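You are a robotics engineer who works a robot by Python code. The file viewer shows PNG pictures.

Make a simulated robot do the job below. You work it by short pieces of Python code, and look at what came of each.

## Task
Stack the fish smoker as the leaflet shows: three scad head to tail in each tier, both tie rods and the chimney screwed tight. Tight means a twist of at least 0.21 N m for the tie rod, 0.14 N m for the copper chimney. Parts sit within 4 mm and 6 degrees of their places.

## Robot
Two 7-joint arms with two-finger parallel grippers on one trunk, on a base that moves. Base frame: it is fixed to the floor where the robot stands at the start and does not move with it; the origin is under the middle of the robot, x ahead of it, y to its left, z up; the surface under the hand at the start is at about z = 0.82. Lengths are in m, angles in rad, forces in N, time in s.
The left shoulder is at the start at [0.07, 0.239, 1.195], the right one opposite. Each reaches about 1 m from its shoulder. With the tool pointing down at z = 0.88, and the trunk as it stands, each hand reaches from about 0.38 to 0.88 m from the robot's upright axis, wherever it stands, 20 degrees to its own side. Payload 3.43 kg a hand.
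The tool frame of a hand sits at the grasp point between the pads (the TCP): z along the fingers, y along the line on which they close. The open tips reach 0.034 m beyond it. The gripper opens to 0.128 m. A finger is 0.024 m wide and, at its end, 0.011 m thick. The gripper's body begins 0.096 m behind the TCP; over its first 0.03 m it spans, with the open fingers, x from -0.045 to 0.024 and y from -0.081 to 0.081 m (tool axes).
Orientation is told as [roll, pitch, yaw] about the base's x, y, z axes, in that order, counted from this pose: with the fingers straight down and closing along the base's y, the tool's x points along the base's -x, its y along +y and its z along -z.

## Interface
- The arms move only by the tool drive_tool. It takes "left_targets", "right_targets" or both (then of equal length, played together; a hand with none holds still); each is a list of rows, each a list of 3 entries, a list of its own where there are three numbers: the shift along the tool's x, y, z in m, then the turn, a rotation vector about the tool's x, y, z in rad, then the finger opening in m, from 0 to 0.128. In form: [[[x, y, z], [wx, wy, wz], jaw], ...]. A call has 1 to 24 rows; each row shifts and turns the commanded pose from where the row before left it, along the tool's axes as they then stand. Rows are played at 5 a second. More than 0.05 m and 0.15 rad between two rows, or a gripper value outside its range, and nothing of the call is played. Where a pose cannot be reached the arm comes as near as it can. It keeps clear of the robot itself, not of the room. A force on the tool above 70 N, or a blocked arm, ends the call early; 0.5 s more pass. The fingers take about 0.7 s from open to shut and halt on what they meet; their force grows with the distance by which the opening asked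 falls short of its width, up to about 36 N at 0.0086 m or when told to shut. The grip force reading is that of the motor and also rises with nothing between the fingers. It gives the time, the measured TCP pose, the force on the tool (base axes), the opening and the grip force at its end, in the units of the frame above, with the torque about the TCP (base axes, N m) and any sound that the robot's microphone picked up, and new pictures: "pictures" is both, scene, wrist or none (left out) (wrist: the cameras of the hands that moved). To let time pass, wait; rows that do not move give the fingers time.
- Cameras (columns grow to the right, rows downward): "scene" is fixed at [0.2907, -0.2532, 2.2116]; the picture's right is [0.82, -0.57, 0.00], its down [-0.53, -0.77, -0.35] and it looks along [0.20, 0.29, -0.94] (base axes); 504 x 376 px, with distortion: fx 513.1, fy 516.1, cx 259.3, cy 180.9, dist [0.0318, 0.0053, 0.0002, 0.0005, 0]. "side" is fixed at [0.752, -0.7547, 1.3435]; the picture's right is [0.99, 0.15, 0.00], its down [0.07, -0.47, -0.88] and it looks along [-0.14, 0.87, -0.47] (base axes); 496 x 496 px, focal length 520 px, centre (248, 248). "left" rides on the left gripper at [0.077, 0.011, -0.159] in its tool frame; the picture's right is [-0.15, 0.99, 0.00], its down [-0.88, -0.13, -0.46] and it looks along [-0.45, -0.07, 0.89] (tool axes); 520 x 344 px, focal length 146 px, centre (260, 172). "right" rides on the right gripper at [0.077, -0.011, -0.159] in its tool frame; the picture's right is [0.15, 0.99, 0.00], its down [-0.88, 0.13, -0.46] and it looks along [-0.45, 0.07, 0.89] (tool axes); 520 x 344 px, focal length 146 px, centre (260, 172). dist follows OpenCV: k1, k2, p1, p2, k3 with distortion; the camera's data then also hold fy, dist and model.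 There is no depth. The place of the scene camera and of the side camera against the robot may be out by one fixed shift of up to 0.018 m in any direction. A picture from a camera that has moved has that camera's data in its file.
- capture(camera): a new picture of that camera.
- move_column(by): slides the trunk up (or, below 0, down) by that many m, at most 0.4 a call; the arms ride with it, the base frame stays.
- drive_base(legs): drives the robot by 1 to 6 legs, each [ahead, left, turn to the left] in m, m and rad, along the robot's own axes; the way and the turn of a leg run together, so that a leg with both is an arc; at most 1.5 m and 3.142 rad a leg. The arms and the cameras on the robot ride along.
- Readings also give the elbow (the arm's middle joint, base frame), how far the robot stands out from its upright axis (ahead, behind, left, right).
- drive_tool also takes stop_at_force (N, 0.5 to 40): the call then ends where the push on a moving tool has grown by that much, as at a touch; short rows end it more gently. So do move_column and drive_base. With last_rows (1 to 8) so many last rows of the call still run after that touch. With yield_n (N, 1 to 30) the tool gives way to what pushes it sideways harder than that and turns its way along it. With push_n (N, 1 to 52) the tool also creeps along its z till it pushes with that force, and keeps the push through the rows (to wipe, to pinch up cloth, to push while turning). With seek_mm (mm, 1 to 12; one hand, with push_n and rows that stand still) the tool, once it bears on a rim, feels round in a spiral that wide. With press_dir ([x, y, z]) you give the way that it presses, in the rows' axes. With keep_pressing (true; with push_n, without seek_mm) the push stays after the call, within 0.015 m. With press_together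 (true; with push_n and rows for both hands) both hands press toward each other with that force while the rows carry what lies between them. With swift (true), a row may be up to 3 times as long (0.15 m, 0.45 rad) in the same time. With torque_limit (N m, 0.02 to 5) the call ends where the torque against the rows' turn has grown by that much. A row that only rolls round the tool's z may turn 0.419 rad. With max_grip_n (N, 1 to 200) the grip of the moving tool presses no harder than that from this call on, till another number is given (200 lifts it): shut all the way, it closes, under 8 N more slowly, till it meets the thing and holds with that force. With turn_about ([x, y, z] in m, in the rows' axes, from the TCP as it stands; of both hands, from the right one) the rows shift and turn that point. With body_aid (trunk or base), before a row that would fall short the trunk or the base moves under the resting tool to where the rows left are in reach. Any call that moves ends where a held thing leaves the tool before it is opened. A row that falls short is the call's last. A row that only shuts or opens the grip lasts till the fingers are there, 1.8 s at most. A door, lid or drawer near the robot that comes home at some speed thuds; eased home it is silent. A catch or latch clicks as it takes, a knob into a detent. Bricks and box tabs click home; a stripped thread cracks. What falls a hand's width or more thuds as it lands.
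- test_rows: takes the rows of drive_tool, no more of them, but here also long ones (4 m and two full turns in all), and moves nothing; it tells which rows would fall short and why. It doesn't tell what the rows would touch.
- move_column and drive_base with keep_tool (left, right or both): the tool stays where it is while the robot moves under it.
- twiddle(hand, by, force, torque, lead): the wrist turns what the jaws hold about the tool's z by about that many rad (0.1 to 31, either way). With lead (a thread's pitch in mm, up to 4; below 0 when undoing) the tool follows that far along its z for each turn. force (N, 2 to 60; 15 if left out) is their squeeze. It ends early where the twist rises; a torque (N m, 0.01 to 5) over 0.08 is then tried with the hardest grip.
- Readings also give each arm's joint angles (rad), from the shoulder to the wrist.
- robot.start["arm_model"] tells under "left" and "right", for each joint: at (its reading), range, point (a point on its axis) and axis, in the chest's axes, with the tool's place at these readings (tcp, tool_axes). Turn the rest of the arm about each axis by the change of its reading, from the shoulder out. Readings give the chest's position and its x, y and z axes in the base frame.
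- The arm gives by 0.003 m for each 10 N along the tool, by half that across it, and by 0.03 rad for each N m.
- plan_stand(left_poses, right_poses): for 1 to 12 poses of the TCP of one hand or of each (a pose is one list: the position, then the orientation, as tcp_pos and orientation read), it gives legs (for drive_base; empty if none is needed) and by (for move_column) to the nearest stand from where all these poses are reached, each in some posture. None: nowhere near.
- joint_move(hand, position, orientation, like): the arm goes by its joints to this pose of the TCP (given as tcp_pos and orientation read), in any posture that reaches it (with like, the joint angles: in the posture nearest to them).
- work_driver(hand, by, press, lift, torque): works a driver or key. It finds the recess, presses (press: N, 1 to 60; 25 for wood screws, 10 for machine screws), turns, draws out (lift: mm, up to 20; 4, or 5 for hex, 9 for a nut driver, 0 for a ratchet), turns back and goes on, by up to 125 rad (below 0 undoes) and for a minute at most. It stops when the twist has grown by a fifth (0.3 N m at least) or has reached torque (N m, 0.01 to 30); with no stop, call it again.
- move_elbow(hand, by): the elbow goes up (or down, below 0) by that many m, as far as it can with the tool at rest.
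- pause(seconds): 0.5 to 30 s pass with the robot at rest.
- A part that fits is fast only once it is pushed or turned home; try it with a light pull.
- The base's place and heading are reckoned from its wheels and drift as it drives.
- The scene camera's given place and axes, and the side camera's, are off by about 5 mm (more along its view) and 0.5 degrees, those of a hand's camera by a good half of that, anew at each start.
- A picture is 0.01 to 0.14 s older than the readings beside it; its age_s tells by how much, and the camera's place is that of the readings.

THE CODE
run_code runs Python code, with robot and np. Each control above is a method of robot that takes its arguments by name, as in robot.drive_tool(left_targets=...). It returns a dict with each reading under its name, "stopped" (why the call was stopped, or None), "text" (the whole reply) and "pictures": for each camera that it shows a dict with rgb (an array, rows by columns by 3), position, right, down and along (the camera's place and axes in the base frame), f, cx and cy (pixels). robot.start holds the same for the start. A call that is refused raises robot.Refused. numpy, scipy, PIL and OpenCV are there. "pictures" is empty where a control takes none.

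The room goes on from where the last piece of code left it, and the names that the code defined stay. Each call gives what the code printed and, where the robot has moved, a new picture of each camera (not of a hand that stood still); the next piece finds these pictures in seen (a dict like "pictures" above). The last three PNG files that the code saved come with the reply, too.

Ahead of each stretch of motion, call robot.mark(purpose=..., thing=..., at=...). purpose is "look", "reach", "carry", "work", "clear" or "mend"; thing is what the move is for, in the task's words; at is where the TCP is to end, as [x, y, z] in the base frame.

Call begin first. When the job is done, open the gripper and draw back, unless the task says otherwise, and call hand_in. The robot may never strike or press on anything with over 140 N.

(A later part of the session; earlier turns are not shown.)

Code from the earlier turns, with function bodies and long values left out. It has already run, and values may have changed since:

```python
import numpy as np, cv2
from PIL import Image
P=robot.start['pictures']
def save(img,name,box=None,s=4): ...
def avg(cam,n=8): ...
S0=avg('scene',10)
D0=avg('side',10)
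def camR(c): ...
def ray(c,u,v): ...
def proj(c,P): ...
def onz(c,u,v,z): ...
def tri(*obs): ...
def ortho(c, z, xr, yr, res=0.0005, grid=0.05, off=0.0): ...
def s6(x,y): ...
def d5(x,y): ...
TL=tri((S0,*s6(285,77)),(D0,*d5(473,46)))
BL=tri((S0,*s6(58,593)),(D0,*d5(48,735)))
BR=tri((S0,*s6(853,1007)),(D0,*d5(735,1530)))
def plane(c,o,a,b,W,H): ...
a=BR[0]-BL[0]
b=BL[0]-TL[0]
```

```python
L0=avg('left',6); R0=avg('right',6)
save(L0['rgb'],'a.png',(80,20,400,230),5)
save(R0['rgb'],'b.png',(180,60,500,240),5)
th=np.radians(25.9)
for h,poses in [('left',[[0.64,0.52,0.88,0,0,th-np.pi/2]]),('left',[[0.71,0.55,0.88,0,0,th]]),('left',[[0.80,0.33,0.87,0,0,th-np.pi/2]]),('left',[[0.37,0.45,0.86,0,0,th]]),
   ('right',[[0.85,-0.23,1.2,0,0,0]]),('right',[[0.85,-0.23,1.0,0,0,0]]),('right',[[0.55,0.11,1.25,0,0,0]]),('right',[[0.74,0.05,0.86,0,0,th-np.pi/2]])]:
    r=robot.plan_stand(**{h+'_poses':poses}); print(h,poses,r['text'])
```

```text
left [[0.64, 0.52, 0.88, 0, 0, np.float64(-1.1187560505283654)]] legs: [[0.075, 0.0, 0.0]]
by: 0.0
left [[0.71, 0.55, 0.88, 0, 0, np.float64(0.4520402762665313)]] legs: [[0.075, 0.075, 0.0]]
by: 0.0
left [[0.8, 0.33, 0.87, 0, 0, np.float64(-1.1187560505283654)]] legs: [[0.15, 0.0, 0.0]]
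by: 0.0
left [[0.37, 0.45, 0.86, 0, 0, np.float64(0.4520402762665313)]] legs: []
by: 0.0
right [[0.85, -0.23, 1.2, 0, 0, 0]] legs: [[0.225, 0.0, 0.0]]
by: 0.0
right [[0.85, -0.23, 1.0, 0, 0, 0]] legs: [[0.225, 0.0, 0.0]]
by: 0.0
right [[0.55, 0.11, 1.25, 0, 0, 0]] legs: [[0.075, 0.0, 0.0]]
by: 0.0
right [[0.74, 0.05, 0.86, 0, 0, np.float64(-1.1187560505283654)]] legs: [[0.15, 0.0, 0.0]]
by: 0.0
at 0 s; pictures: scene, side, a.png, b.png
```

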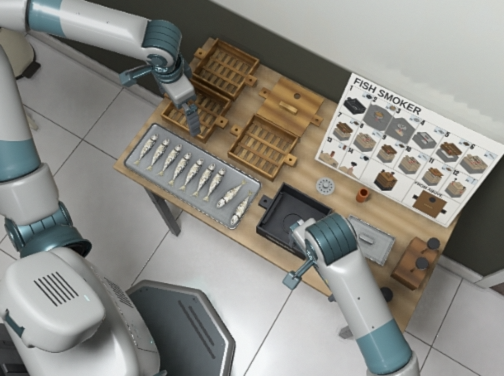

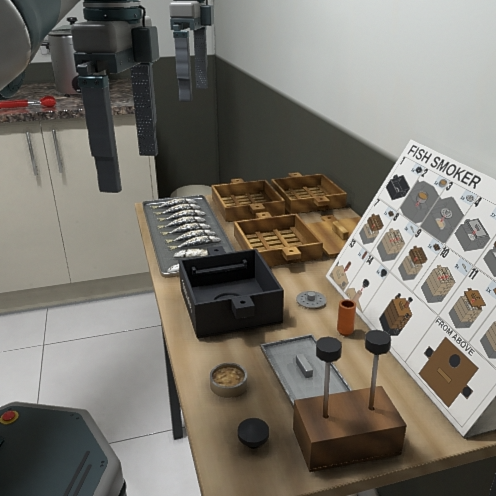

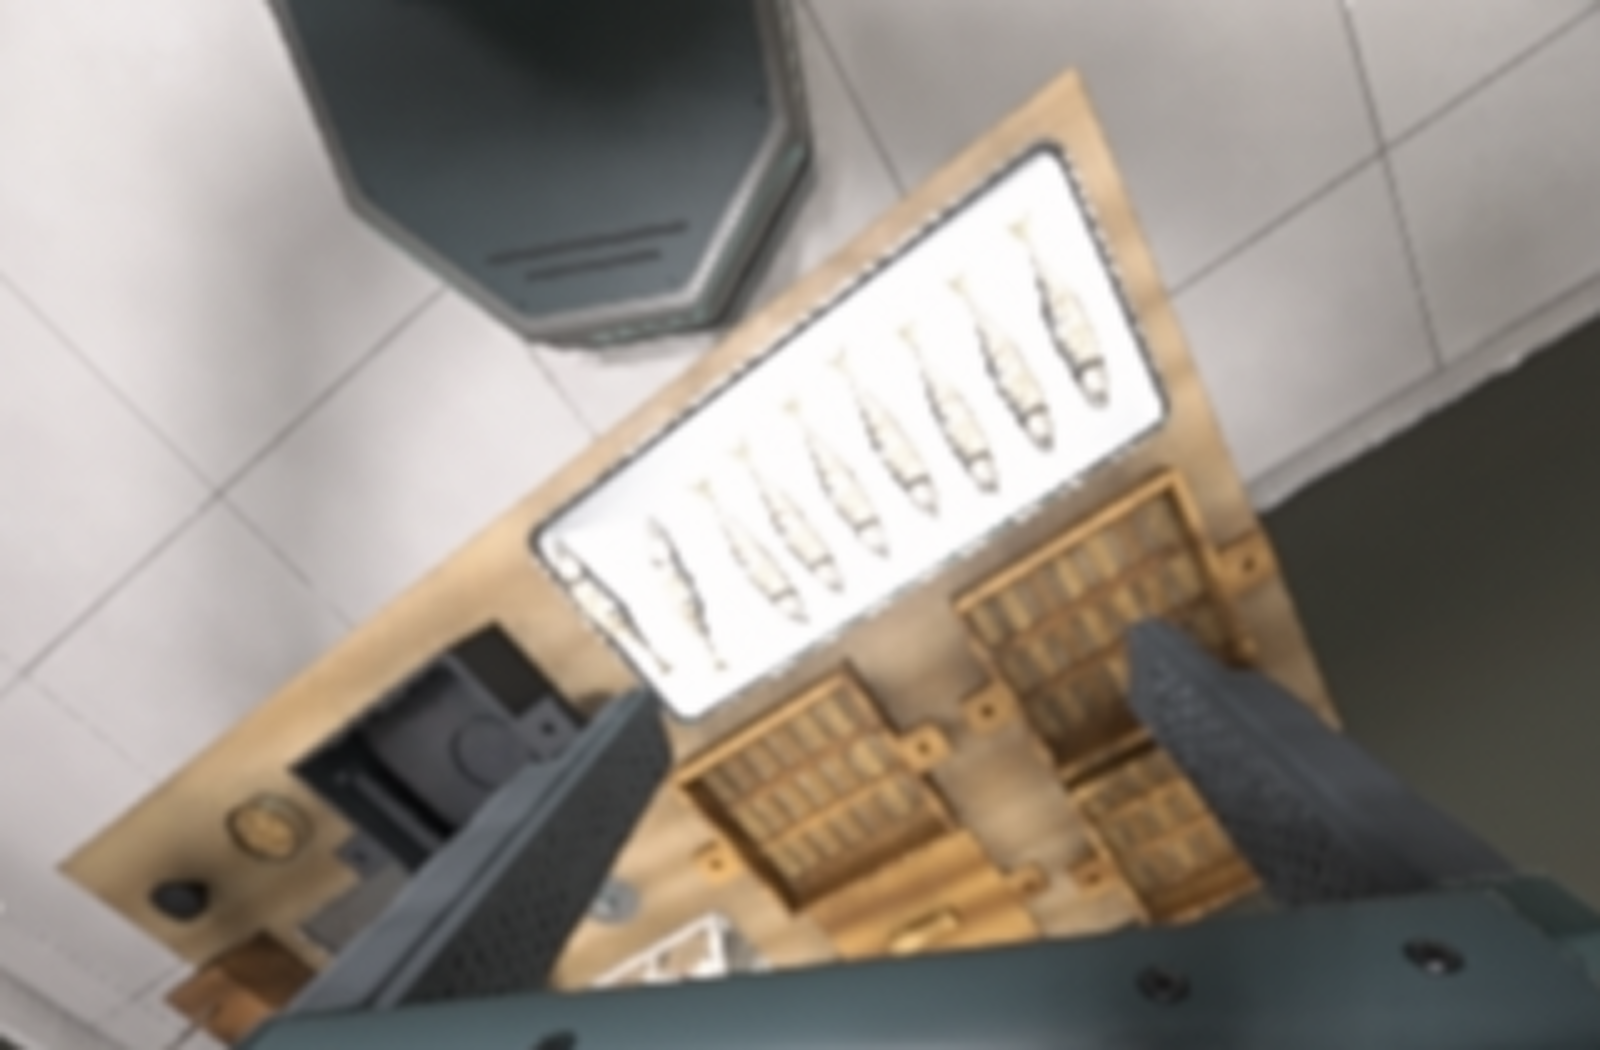

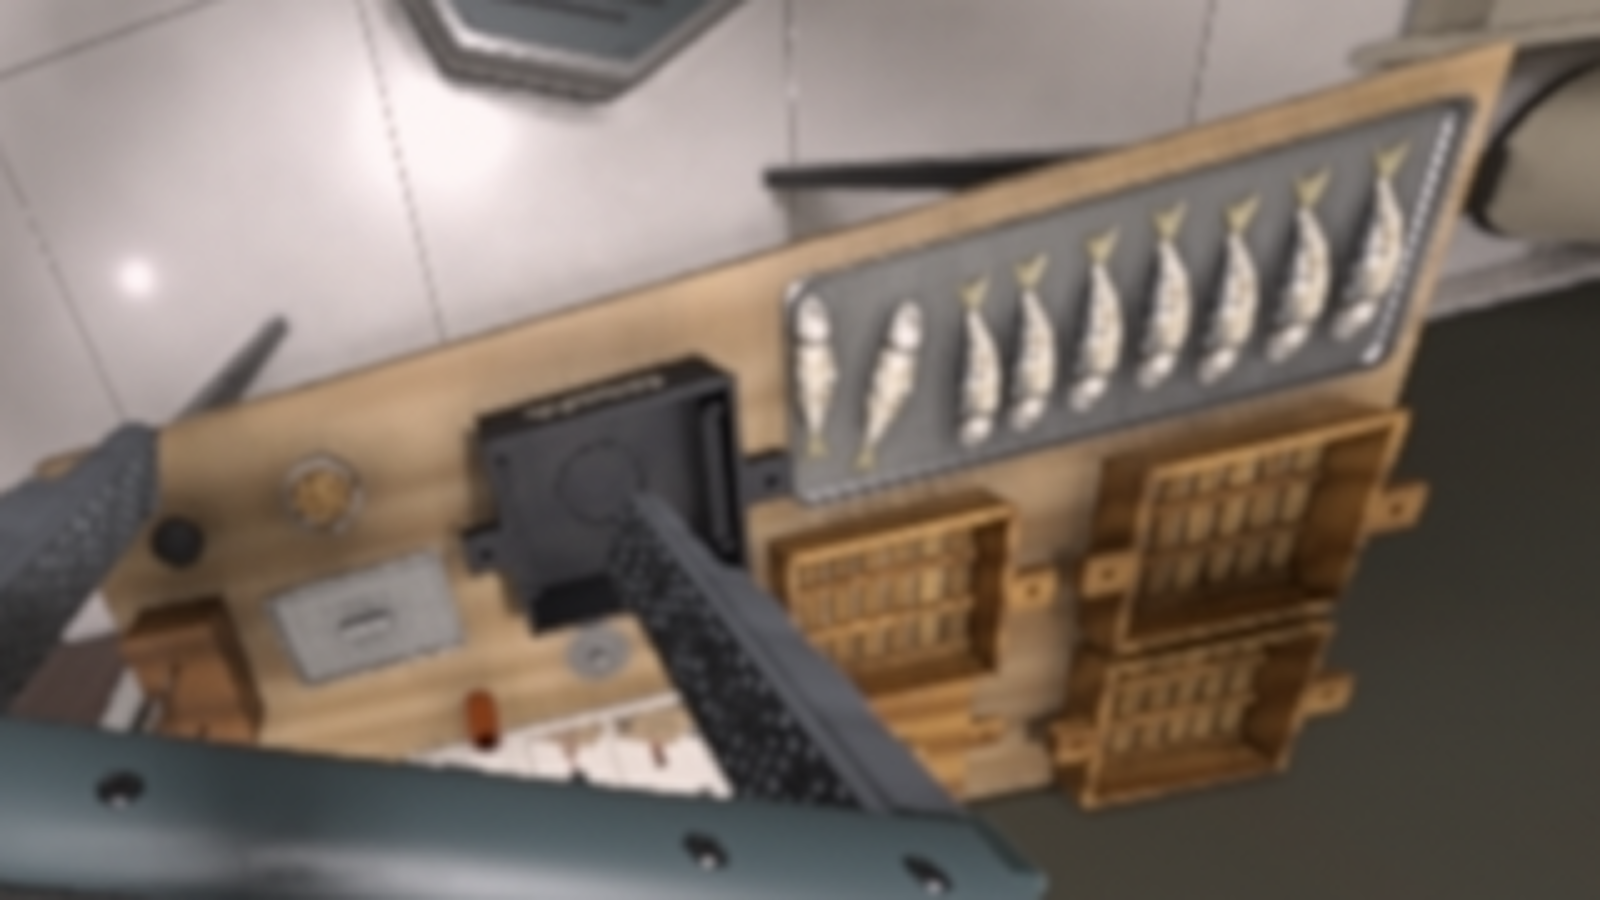

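```python
from scipy.spatial.transform import Rotation as Rot
from scipy.optimize import least_squares
AM=robot.start['arm_model']
def rv(v): return Rot.from_rotvec(v).as_matrix()
R0T=np.diag([-1.,1.,-1.])
def oriR(o): return Rot.from_euler('xyz',o).as_matrix()@R0T
def Rori(R): return Rot.from_matrix(R@R0T).as_euler('xyz')
def yawR(y): return oriR([0,0,y])
def fk(h,q,full=False):
    m=AM[h]; R=np.eye(3); t=np.zeros(3); pts=[]; axs=[]
    for i in range(7):
        p=np.array(m['point'][i]); ax=np.array(m['axis'][i]); ax=ax/np.linalg.norm(ax)
        pts.append(R@p+t); axs.append(R@ax)
        Ri=rv(ax*(q[i]-m['at'][i])); t=t+R@(p-Ri@p); R=R@Ri
    P=R@np.array(m['tcp'])+t; RR=R@np.array(m['tool_axes']).T
    return (P,RR,np.array(pts),np.array(axs)) if full else (P,RR)
def ik(h,P,R,q0,n=150):
    q=np.array(q0,float); rg=np.array(AM[h]['range']); mid=rg.mean(1); hw=(rg[:,1]-rg[:,0])/2
    for it in range(n):
        p,r,pts,axs=fk(h,q,True)
        e=np.r_[P-p,0.3*Rot.from_matrix(R@r.T).as_rotvec()]
        J=np.vstack([np.cross(axs,p-pts).T,0.3*axs.T])
        Jp=J.T@np.linalg.inv(J@J.T+1e-4*np.eye(6))
        g=-((q-mid)/hw)**7*0.15 if it<n-20 else 0*q
        dq=Jp@e+(np.eye(7)-np.linalg.pinv(J)@J)@g
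        dq*=min(1,0.2/(np.abs(dq).max()+1e-9))
        q=np.clip(q+dq,rg[:,0]+0.02,rg[:,1]-0.02)
    return q,np.linalg.norm(e),np.min(np.minimum(q-rg[:,0],rg[:,1]-q)),pts[3]
th=np.radians(23.6)
def al(x,y): return np.array([x*np.cos(th)+y*np.sin(th),-x*np.sin(th)+y*np.cos(th)])
jobs=[('left','tierfar',(0.65,0.52,0.875),-90),('left','tierfarUp',(0.65,0.52,1.0),-90),('left','lid',(0.80,0.33,0.87),-90),('left','lidUp',(0.80,0.33,1.0),-90),('left','fish1',(0.38,0.45,0.86),0),('left','fish9',(0.50,0.145,0.86),0),
 ('left','box near',(0.53,-0.01,0.93),-90),('left','box+90',(0.55,0.0,0.93),90),('left','box+90hi',(0.55,0.0,1.08),90),('left','box hi',(0.53,-0.01,1.08),-90),
 ('right','pan',(0.63,-0.2,0.86),-90),('right','panlid',(0.74,0.05,0.86),-90),('right','box',(0.59,0.02,0.86),-90),('right','rod',(0.85,-0.23,0.99),-60),('right','rodup',(0.85,-0.23,1.2),-60),('right','earL',(0.555,0.11,1.2),-60),('right','earR',(0.63,-0.07,1.2),-60),('right','earLlow',(0.555,0.11,1.04),-60),('right','chim',(0.80,-0.03,0.88),-90)]
for stand,dz in [((0.10,-0.13),0),((0.10,-0.13),0.1),((0.10,-0.13),0.2)]:
    print(stand,dz)
    for h,n,p,y in jobs:
        xy=al(p[0],p[1])-stand
        q,e,mg,el=ik(h,np.array([xy[0],xy[1],p[2]-1.195-dz]),yawR(np.radians(y)),AM[h]['at'])
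        print('  ',h,n,np.round(xy,2),'err %.4f margin %.2f'%(e,mg),np.round(q,2),np.round(el+[0,0,1.195+dz],2))
for uv in [(177,236),(345,338)]: print(al(*onz(S0,*uv,0)[:2]))
for uv in [(180+265/5,60+322/5),(180+770/5,60+178/5)]: print(al(*onz(R0,*uv,0)[:2]))
for uv in [(80+540/5,20+325/5),(80+715/5,20+305/5)]: print(onz(L0,*uv,0.2))
```

```text
(0.1, -0.13) 0
   left tierfar [0.7  0.35] err 0.0805 margin 0.02 [-1.13  2.55  0.57  1.31  2.19 -0.92 -1.15] [0.41 0.46 1.33]
   left tierfarUp [0.7  0.35] err 0.0000 margin 0.03 [-1.11  2.54  0.79  1.31  2.09 -1.22 -1.11] [0.4  0.46 1.34]
   left lid [0.77 0.11] err 0.2942 margin 0.02 [-1.13  2.55  0.87  1.24  2.06 -1.01 -0.79] [0.41 0.46 1.33]
   left lidUp [0.77 0.11] err 0.2395 margin 0.02 [-1.13  2.55  1.05  1.18  2.03 -1.29 -0.81] [0.41 0.46 1.34]
   left fish1 [0.43 0.39] err 0.0000 margin 0.28 [-0.88  2.22  0.25  2.23  1.47 -0.76  1.07] [0.29 0.58 1.34]
   left fish9 [0.42 0.06] err 0.1655 margin 0.02 [-1.13  2.55  0.94  2.29  1.4  -0.97  1.94] [0.41 0.46 1.34]
   left box near [ 0.38 -0.09] err 0.2876 margin 0.02 [-1.13  2.55  1.24  2.26  1.58 -1.11  0.6 ] [0.41 0.45 1.35]
   left box+90 [ 0.4  -0.09] err 0.4015 margin 0.02 [-0.74  2.55  0.46  2.31  2.7   0.02  2.66] [0.33 0.47 1.45]
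   left box+90hi [ 0.4  -0.09] err 0.2292 margin 0.02 [-0.72  2.55  1.05  2.16  2.15 -0.82  2.98] [0.32 0.46 1.46]
   left box hi [ 0.38 -0.09] err 0.2343 margin 0.02 [-1.13  2.55  1.5   2.15  1.93 -1.31  0.42] [0.4  0.45 1.35]
   right pan [ 0.4  -0.31] err 0.0000 margin 0.12 [ 1.33  1.14 -1.64  2.39 -1.85  1.45 -0.3 ] [ 0.27 -0.61  1.14]
   right panlid [ 0.6  -0.12] err 0.0000 margin 0.62 [ 1.49  0.51 -1.73  1.71 -1.66  1.38 -0.35] [ 0.45 -0.42  1.16]
   right box [ 0.45 -0.09] err 0.0000 margin 0.35 [ 1.49  0.51 -1.79  2.17 -1.77  1.4   0.11] [ 0.45 -0.42  1.16]
   right rod [ 0.59 -0.42] err 0.0000 margin 0.46 [ 1.75  1.06 -1.75  1.72 -1.49  1.54 -1.44] [ 0.3  -0.6   1.23]
   right rodup [ 0.59 -0.42] err 0.0000 margin 0.25 [ 2.24  0.93 -1.96  1.52 -1.19  1.76 -1.55] [ 0.29 -0.57  1.36]
   right earL [0.45 0.01] err 0.0000 margin 0.53 [ 2.22  0.28 -1.69  1.85 -0.95  1.48 -0.59] [ 0.4  -0.33  1.45]
   right earR [ 0.45 -0.19] err 0.0000 margin 0.42 [ 2.27  0.73 -1.76  2.06 -0.98  1.59 -0.81] [ 0.33 -0.5   1.41]
   right earLlow [0.45 0.01] err 0.0000 margin 0.49 [ 1.91  0.27 -1.73  2.03 -1.29  1.37 -0.4 ] [ 0.46 -0.32  1.33]
   right chim [ 0.62 -0.22] err 0.0000 margin 0.60 [ 1.52  0.68 -1.71  1.69 -1.63  1.4  -0.55] [ 0.42 -0.48  1.17]
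(0.1, -0.13) 0.1
   left tierfar [0.7  0.35] err 0.1829 margin 0.02 [-1.13  2.55  0.47  1.29  2.26 -0.73 -1.19] [0.41 0.47 1.42]
   left tierfarUp [0.7  0.35] err 0.0581 margin 0.02 [-1.13  2.55  0.61  1.32  2.17 -0.98 -1.14] [0.41 0.46 1.43]
   left lid [0.77 0.11] err 0.3614 margin 0.02 [-1.13  2.55  0.75  1.26  2.05 -0.82 -0.77] [0.41 0.46 1.43]
   left lidUp [0.77 0.11] err 0.2779 margin 0.02 [-1.13  2.55  0.91  1.23  2.05 -1.08 -0.8 ] [0.41 0.46 1.44]
   left fish1 [0.43 0.39] err 0.0100 margin 0.02 [-1.13  2.37  0.19  2.11  1.2  -0.51  1.34] [0.36 0.53 1.4 ]
   left fish9 [0.42 0.06] err 0.2545 margin 0.02 [-1.13  2.55  0.78  2.26  1.11 -0.86  2.12] [0.41 0.46 1.43]
   left box near [ 0.38 -0.09] err 0.3504 margin 0.02 [-1.13  2.55  1.07  2.3   1.3  -1.02  0.76] [0.41 0.46 1.44]
   left box+90 [ 0.4  -0.09] err 0.4235 margin 0.02 [-0.91  2.55  0.41  2.49  2.84  0.67  1.89] [0.37 0.47 1.5 ]
   left box+90hi [ 0.4  -0.09] err 0.3442 margin 0.02 [-0.62  2.55  0.59  2.31  2.23 -0.16  2.98] [0.3  0.46 1.58]
   left box hi [ 0.38 -0.09] err 0.2644 margin 0.02 [-1.13  2.55  1.33  2.24  1.71 -1.17  0.53] [0.41 0.45 1.45]
   right pan [ 0.4  -0.31] err 0.0000 margin 0.25 [ 1.04  1.09 -1.58  2.27 -2.08  1.37 -0.34] [ 0.26 -0.6   1.18]
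   right panlid [ 0.6  -0.12] err 0.0000 margin 0.68 [ 1.3   0.48 -1.71  1.61 -1.83  1.32 -0.39] [ 0.45 -0.41  1.19]
   right box [ 0.45 -0.09] err 0.0000 margin 0.46 [ 1.26  0.5  -1.79  2.06 -1.99  1.39  0.05] [ 0.44 -0.42  1.17]
   right rod [ 0.59 -0.42] err 0.0000 margin 0.57 [ 1.48  1.06 -1.64  1.71 -1.63  1.44 -1.44] [ 0.3  -0.6   1.27]
   right rodup [ 0.59 -0.42] err 0.0000 margin 0.35 [ 2.03  1.02 -1.86  1.66 -1.32  1.66 -1.48] [ 0.3  -0.59  1.4 ]
   right earL [0.45 0.01] err 0.0000 margin 0.53 [ 2.04  0.28 -1.71  1.98 -1.15  1.4  -0.46] [ 0.44 -0.33  1.48]
   right earR [ 0.45 -0.19] err 0.0000 margin 0.31 [ 2.06  0.76 -1.76  2.2  -1.19  1.5  -0.7 ] [ 0.36 -0.51  1.45]
   right earLlow [0.45 0.01] err 0.0000 margin 0.47 [ 1.69  0.26 -1.77  2.05 -1.54  1.37 -0.33] [ 0.49 -0.32  1.34]
   right chim [ 0.62 -0.22] err 0.0000 margin 0.68 [ 1.32  0.65 -1.67  1.6  -1.78  1.33 -0.58] [ 0.42 -0.47  1.2 ]
(0.1, -0.13) 0.2
   left tierfar [0.7  0.35] err 0.2976 margin 0.02 [-1.13  2.55  0.41  1.26  2.29 -0.56 -1.21] [0.41 0.47 1.52]
   left tierfarUp [0.7  0.35] err 0.1557 margin 0.02 [-1.13  2.55  0.49  1.29  2.25 -0.77 -1.18] [0.41 0.47 1.53]
   left lid [0.77 0.11] err 0.4445 margin 0.02 [-1.13  2.55  0.66  1.28  2.03 -0.64 -0.73] [0.41 0.46 1.53]
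   left lidUp [0.77 0.11] err 0.3394 margin 0.02 [-1.13  2.55  0.78  1.26  2.06 -0.88 -0.78] [0.41 0.46 1.53]
   left fish1 [0.43 0.39] err 0.1679 margin 0.02 [-1.13  2.53  0.12  1.99  0.76 -0.34  1.83] [0.4  0.48 1.52]
   left fish9 [0.42 0.06] err 0.3591 margin 0.02 [-1.13  2.55  0.66  2.22  0.83 -0.82  2.32] [0.41 0.46 1.53]
   left box near [ 0.38 -0.09] err 0.4322 margin 0.02 [-1.13  2.55  0.92  2.31  1.01 -0.98  0.95] [0.41 0.46 1.54]
   left box+90 [ 0.4  -0.09] err 1.1478 margin 0.02 [-1.13  2.55  1.91  2.49  2.84  1.99 -1.14] [0.4  0.45 1.56]
   left box+90hi [ 0.4  -0.09] err 0.4096 margin 0.02 [-0.83  2.55  0.38  2.4   2.84  0.35  2.25] [0.35 0.47 1.62]
   left box hi [ 0.38 -0.09] err 0.3164 margin 0.02 [-1.13  2.55  1.15  2.28  1.44 -1.05  0.68] [0.41 0.45 1.54]
   right pan [ 0.4  -0.31] err 0.0000 margin 0.44 [ 0.82  1.01 -1.56  2.08 -2.24  1.25 -0.39] [ 0.25 -0.58  1.22]
   right panlid [ 0.6  -0.12] err 0.0000 margin 0.78 [ 1.13  0.42 -1.7   1.43 -1.95  1.23 -0.47] [ 0.43 -0.39  1.22]
   right box [ 0.45 -0.09] err 0.0000 margin 0.63 [ 1.06  0.48 -1.78  1.88 -2.15  1.32 -0.04] [ 0.41 -0.41  1.2 ]
   right rod [ 0.59 -0.42] err 0.0000 margin 0.69 [ 1.25  1.02 -1.56  1.63 -1.76  1.32 -1.46] [ 0.31 -0.59  1.32]
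   right rodup [ 0.59 -0.42] err 0.0000 margin 0.45 [ 1.78  1.06 -1.76  1.72 -1.47  1.55 -1.45] [ 0.3  -0.6   1.44]
   right earL [0.45 0.01] err 0.0000 margin 0.47 [ 1.83  0.27 -1.75  2.04 -1.39  1.37 -0.36] [ 0.47 -0.32  1.5 ]
   right earR [ 0.45 -0.19] err 0.0000 margin 0.24 [ 1.82  0.77 -1.75  2.28 -1.44  1.45 -0.62] [ 0.39 -0.52  1.47]
   right earLlow [0.45 0.01] err 0.0000 margin 0.52 [ 1.47  0.26 -1.8   2.   -1.77  1.38 -0.33] [ 0.49 -0.32  1.35]
   right chim [ 0.62 -0.22] err 0.0000 margin 0.78 [ 1.14  0.58 -1.64  1.44 -1.9   1.23 -0.65] [ 0.41 -0.45  1.24]
[0.46662489 0.26533453]
[ 0.47807734 -0.56984305]
[ 0.46139674 -0.59825976]
[0.46375871 0.25785099]
[ 0.2448743  -0.11510302  0.2       ]
[0.25720565 0.11983882 0.2       ]
at 0 s; pictures: none, as the robot has not moved
```

```python
rng=np.random.default_rng(0)
rg=np.array(AM['left']['range'])
for yw in (-90,0,90):
  print(yw)
  sols=[]
  for k in range(25):
    q,e,mg,el=ik('left',np.array([0.45,0.0,0.93-1.195]),yawR(np.radians(yw)),rng.uniform(rg[:,0],rg[:,1]),200)
    if e<1e-3 and not any(np.abs(q-s).max()<0.5 for s in sols):
        sols.append(q); print(np.round(q,2),round(mg,2),np.round(el,2))
```

```text
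-90
[ 1.67  0.29 -1.77  2.07 -1.57  1.37 -2.94] 0.06 [0.48 0.33 0.04]
[ 1.66  0.29 -1.76  2.07  1.57 -1.39  0.2 ] 0.44 [0.48 0.33 0.03]
0
[ 1.66  0.29 -1.76  2.07  1.57 -1.38  1.77] 0.44 [0.48 0.33 0.03]
[ 1.67  0.29 -1.77  2.07 -1.57  1.37 -1.37] 0.44 [0.48 0.33 0.04]
90
[ 1.68  0.29 -1.79  2.07 -1.56  1.36  0.2 ] 0.44 [0.48 0.33 0.04]
at 0 s; pictures: none, as the robot has not moved
```

```python
phi=np.radians(23.6)
D=np.array([0.164,-0.125])
c,s=np.cos(-phi/2),np.sin(-phi/2)
v=np.array([[c,-s],[s,c]])@D/(np.sin(phi/2)/(phi/2))
print(v)
robot.mark(purpose='reach',thing='chip pan',at=[0.68,-0.06,1.163])
r=robot.drive_base(legs=[[float(v[0]),float(v[1]),float(phi)]])
print(r['text'])
ST=r
```

```text
[ 0.13593113 -0.15700331]
time_s: 2.4
left_tcp_pos: [0.4543, 0.3673, 1.1626]
left_orientation: [-0.002, 0.002, 0.408]
left_contact_force: [0.1, -0.4, -0.1]
left_torque: [0.04, -0.03, -0.01]
left_width: 0.1281
left_finger_force: 0.1
left_joint angles: [-0.333, 2.339, 0.504, 2.08, 2.238, -1.279, 0.735]
left_elbow: [0.1326, 0.4455, 1.4772]
right_tcp_pos: [0.6828, -0.0629, 1.1643]
right_orientation: [-0.003, 0.002, 0.41]
right_contact_force: [-0.1, 0.4, -0.4]
right_torque: [-0.01, 0.01, -0.01]
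right_width: 0.128
right_finger_force: 0.1
right_joint angles: [1.749, 0.604, -1.203, 1.977, -1.232, 1.932, -1.677]
right_elbow: [0.7408, -0.3759, 1.2721]
trunk travel left (down, up): [-0.675, 0.265]
robot x, y, heading: [0.1621, -0.1252, 0.41]
stands out: [0.546, 0.299, 0.625, 0.535]
chest position: [0.1672, -0.1226, 1.1938]
chest axes: [[0.9174, 0.398, -0.0031], [-0.398, 0.9174, -0.0008], [0.0025, 0.0019, 1.0]]
at 2 s; pictures: scene, right, left, side
```

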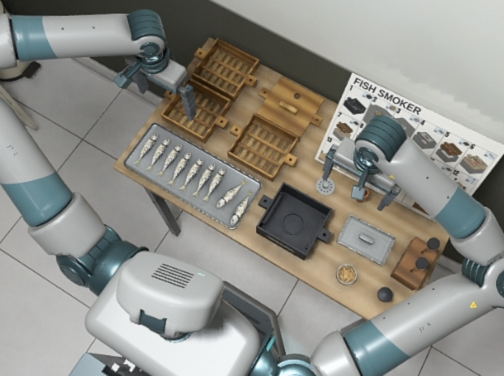

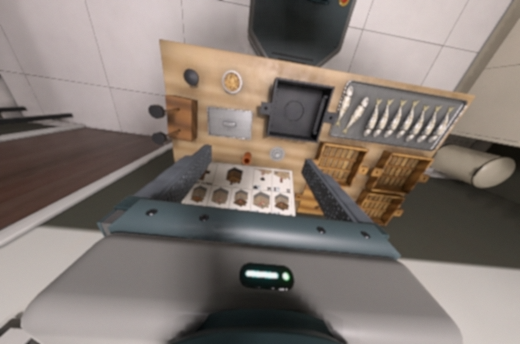

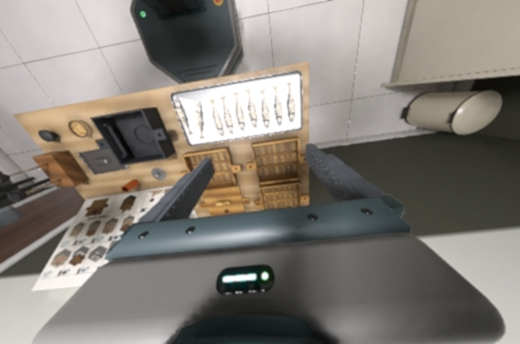

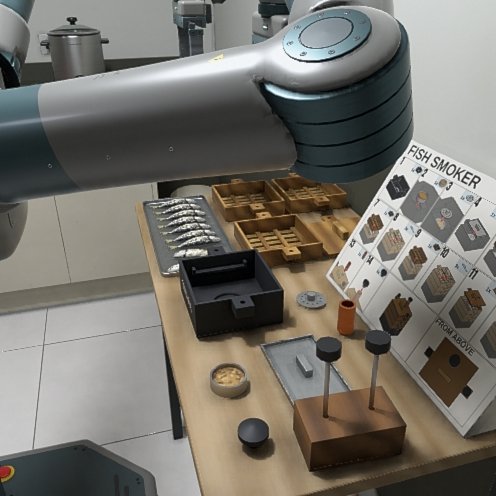

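```python
TH=0.41
RT=rv([0,0,TH])   # table-aligned frame -> base
def toT(p): return np.asarray(p,float)@RT
def toB(p): return np.asarray(p,float)@RT.T
def camT(c,name=None):
    c=dict(c)
    for k in ('position','right','down','along'): c[k]=toT(c[k])
    if name: c['name']=name
    return c
V={}
def shot(cam,key,n=6):
    V[key]=camT(avg(cam,n),cam); return V[key]
for k,c,n in (('S0',S0,'scene'),('D0',D0,'side'),('L0',L0,'left'),('R0',R0,'right')): V[k]=camT(c,n)
shot('scene','S1',10);shot('side','D1',10);shot('left','L1');shot('right','R1')
save(V['S1']['rgb'],'a.png',(245,165,450,315),7)
save(V['R1']['rgb'],'b.png',(140,50,350,190),7)
save(V['S1']['rgb'],'c.png',(115,30,335,240),6)
```

```text
at 2 s; pictures: a.png, b.png, c.png
```

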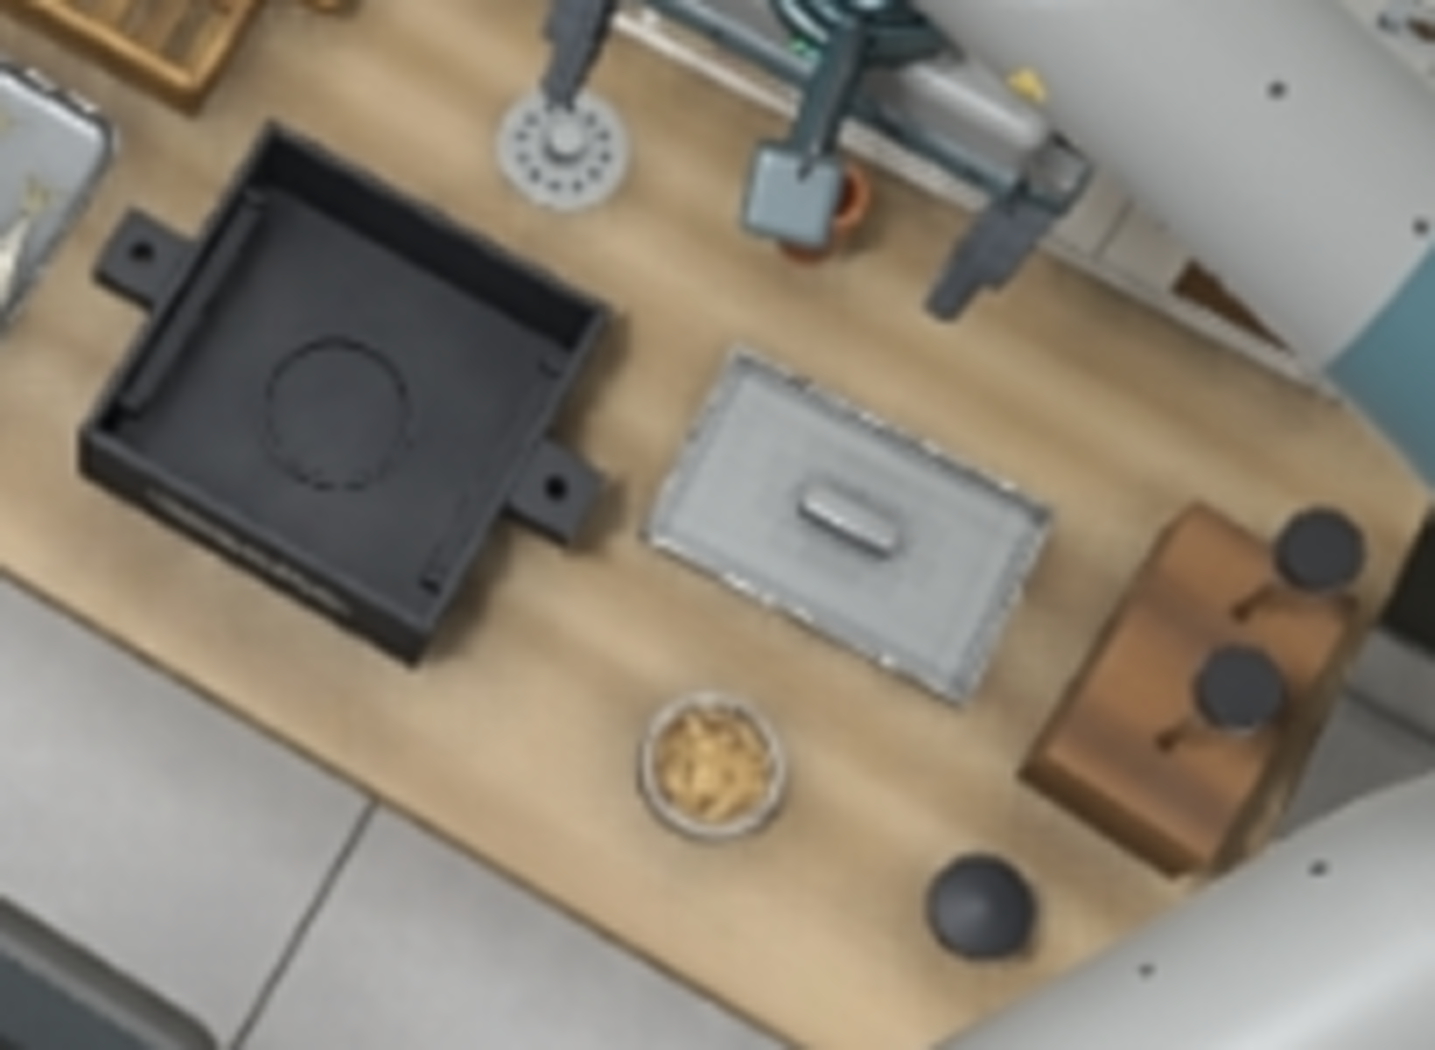

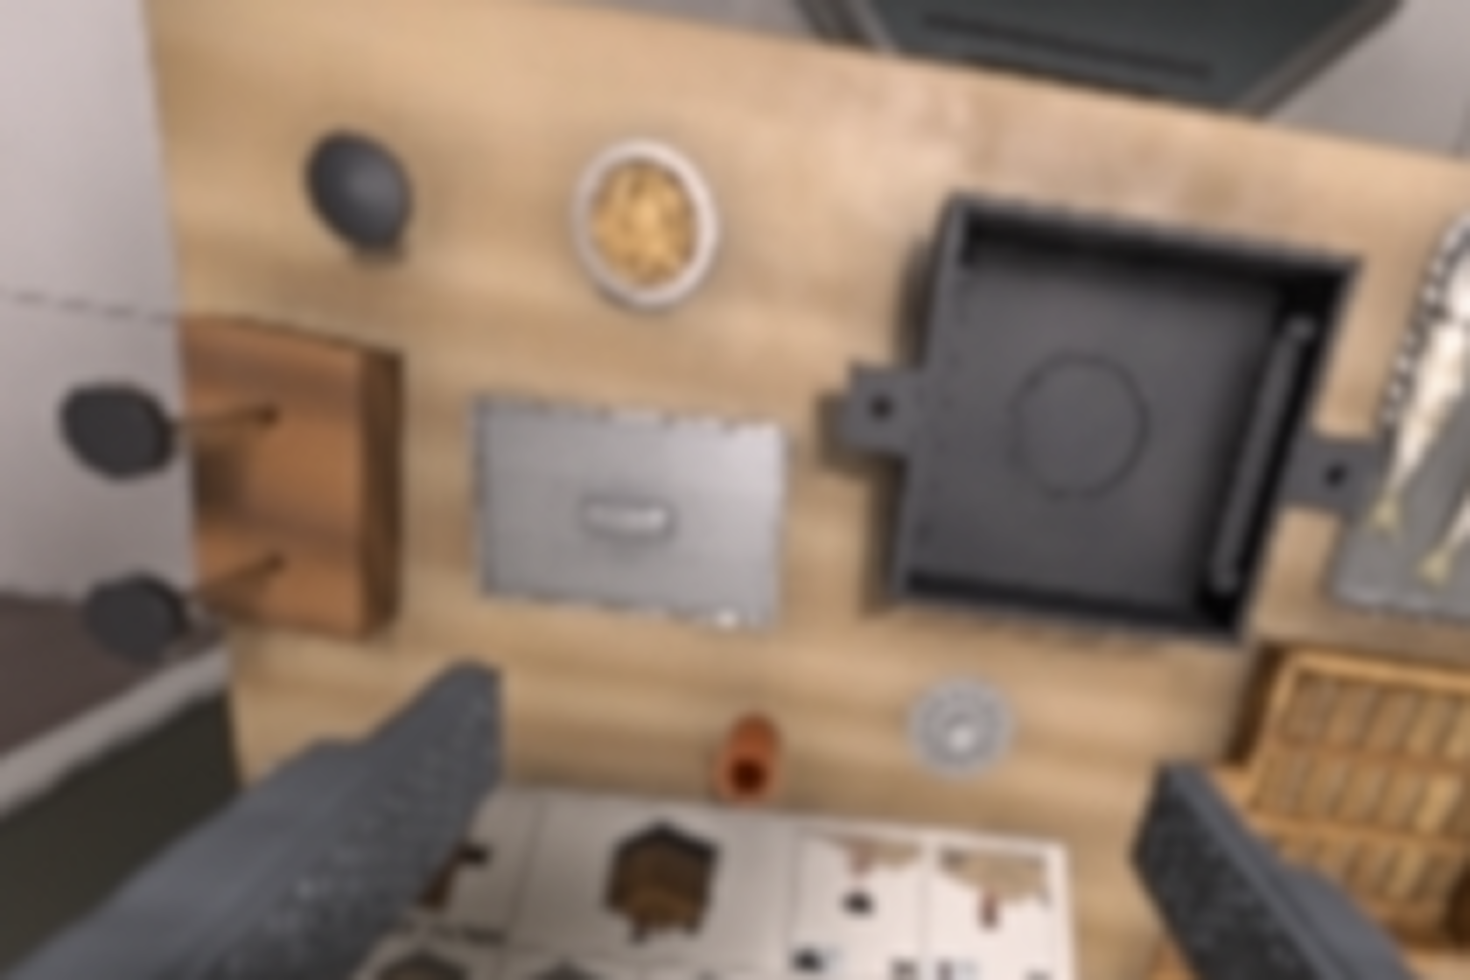

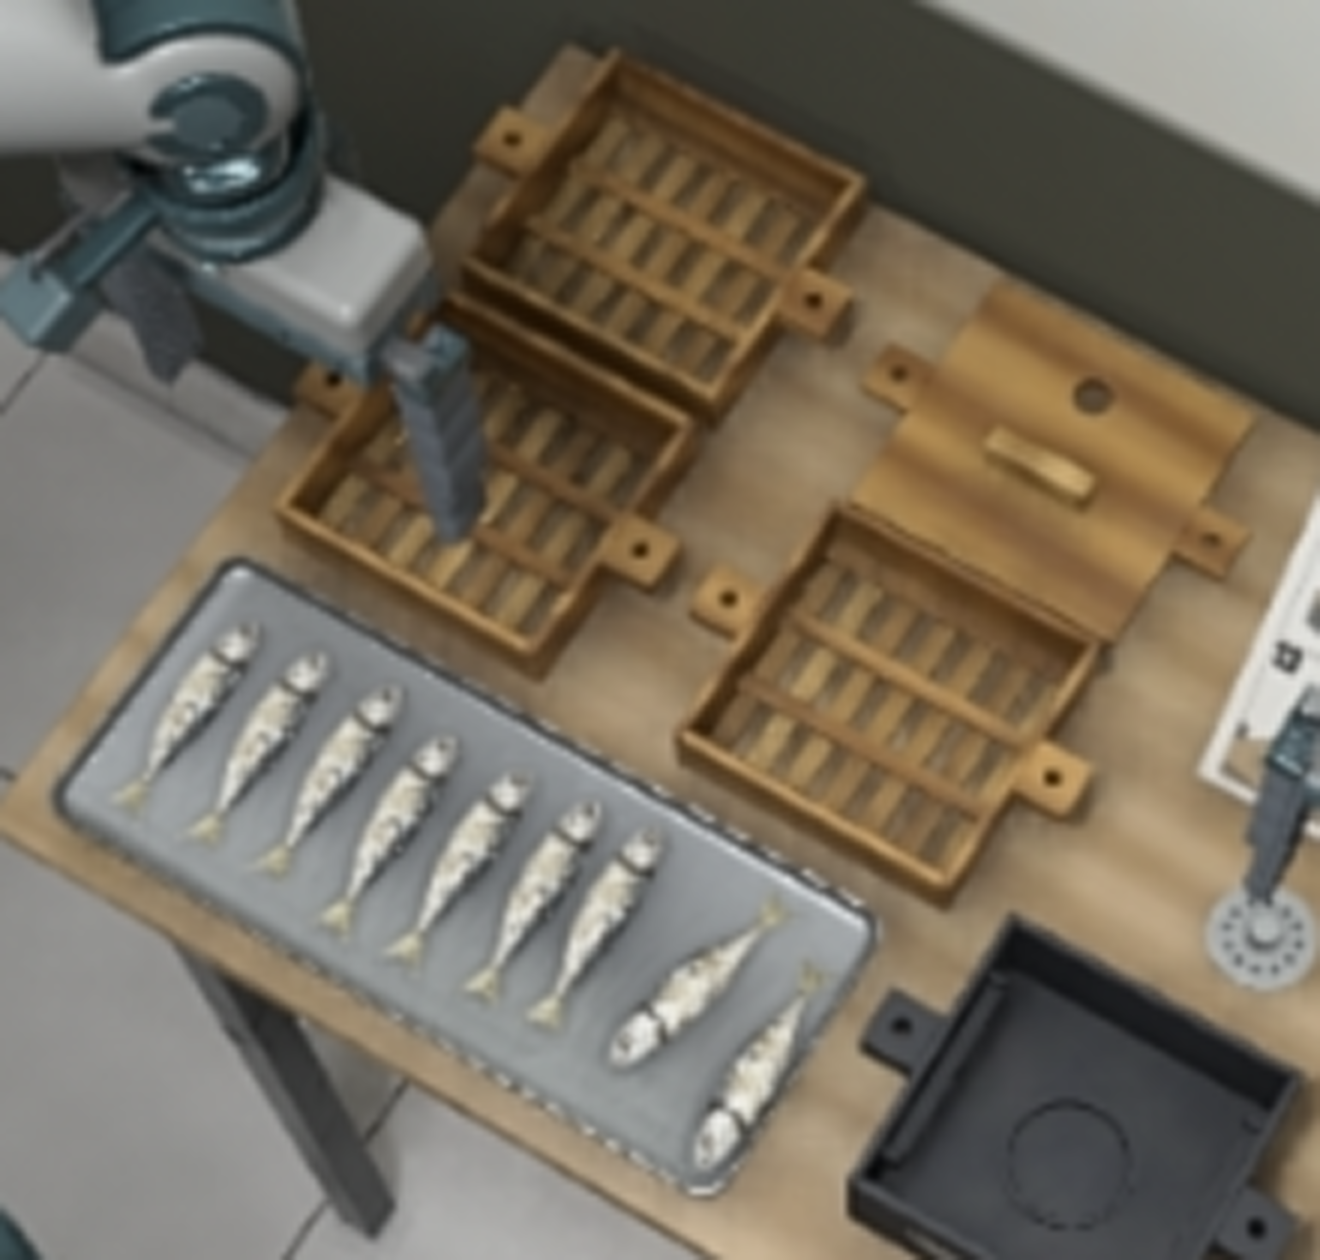

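```python
from scipy.ndimage import gaussian_filter, map_coordinates
def gray(c): return (c['flt'] if 'flt' in c else c['rgb'].astype(float)).mean(2)
def blob(c,u,v,r=3.0):
    # dark blob centre, continuous px coords (pixel centre = i+.5)
    g=gray(c)
    x0,y0=int(u),int(v); R=int(np.ceil(r))+1
    Y,X=np.mgrid[y0-R:y0+R+1,x0-R:x0+R+1]; G=g[Y,X]; X=X+.5;Y=Y+.5
    m=np.hypot(X-u,Y-v)<=r
    f=lambda p:(p[2]-p[3]*np.exp(-((X-p[0])**2/(2*p[4]**2)+(Y-p[1])**2/(2*p[5]**2)))-G)[m]
    s=least_squares(f,[u,v,np.median(G[m]),np.median(G[m])-G[m].min(),r/2.5,r/2.5]).x
    return (s[0],s[1]) if np.hypot(s[0]-u,s[1]-v)<r/2 else (u,v)
OBS=[]
def add(key,o,s,d,holes=(),r=2.6,sig=0.4):
    for n,(x,y) in d.items():
        u,v=o[0]+x/s,o[1]+y/s; sg=sig
        if n.endswith('h'):
            u2,v2=blob(V[key],u,v,r); u,v=u2,v2; sg=0.2
        OBS.append((key,n,u,v,sg))
add('S1',(245,165),7,dict(bLh=(141,251),bRh=(556,487),bFL=(274,119),bFR=(611,309),bNL=(80,432),bNRb=(416,668),ring=(338,414),pan=(713,764),cap=(981,907),knob=(565,137),disc=(563,148),tFL=(736,345),tFR=(1055,512),tNR=(962,707),tNL=(640,538),rodF=(1319,548),rodN=(1240,685),blkF=(1242,612),blkN=(1166,742)))
add('S1',(115,30),6,dict(ALh=(728,598),ARh=(1052,777),BRh=(640,550),CLh=(512,138),CRh=(814,299),lLh=(898,373),lRh=(1211,540)),r=2.4)
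add('S0',(100,20),4,dict(chim=(1055,688)))
add('D0',(130,160),6,dict(bLh=(518,541),bRh=(677,852),bFL=(757,533),bFR=(921,776),bNR=(386,870),bNL=(290,597),bNRb=(405,1068),ALh=(803,330),ARh=(968,545),BLh=(646,124),BRh=(764,279),CLh=(992,87),CRh=(1150,234),lL=(1197,347),knob=(1087,803),chim=(1305,860),disc=(1088,836)),r=2.6)
add('D0',(190,270),6,dict(pan=(232,632),cap=(380,962),rodN=(834,445),rodF=(1128,403),blkN=(815,880),blkF=(1090,830),tFL=(732,386),tNL=(422,450)))
add('R1',(140,50),7,dict(bRh=(880,408),bLh=(1336,474),ring=(1079,426),pan=(645,223),cap=(358,188),disc=(960,727),chim=(747,775),blkN=(272,414),blkF=(277,563),bNR=(950,194),bNL=(1362,262),bFL=(1242,645),bFR=(892,598),tNR=(472,396),tNL=(793,424),tFL=(778,631),tFR=(480,595)))
add('R0',(180,60),5,dict(bLh=(770,481),bRh=(484,551),ALh=(1033,590),BRh=(1106,575),BLh=(1402,508),CLh=(1331,693),CRh=(1075,743),pan=(322,494),cap=(178,540),ring=(600,480),chim=(487,740),disc=(598,654)))
add('L0',(80,20),5,dict(bLh=(547,729),bRh=(359,857),ALh=(923,747),ARh=(716,862),BRh=(988,711),BLh=(1247,565),CRh=(1093,877),lLh=(1027,881)))
OBS=[(k,'lLh' if n=='lL' else n,u,v,s) for k,n,u,v,s in OBS]
save(V['L1']['rgb'],'a.png',(20,80,340,240),5)
save(V['R1']['rgb'],'b.png',(280,110,480,240),7)
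save(V['D1']['rgb'],'c.png',(150,0,250,70),8)
```

```text
at 2 s; pictures: a.png, b.png, c.png
```

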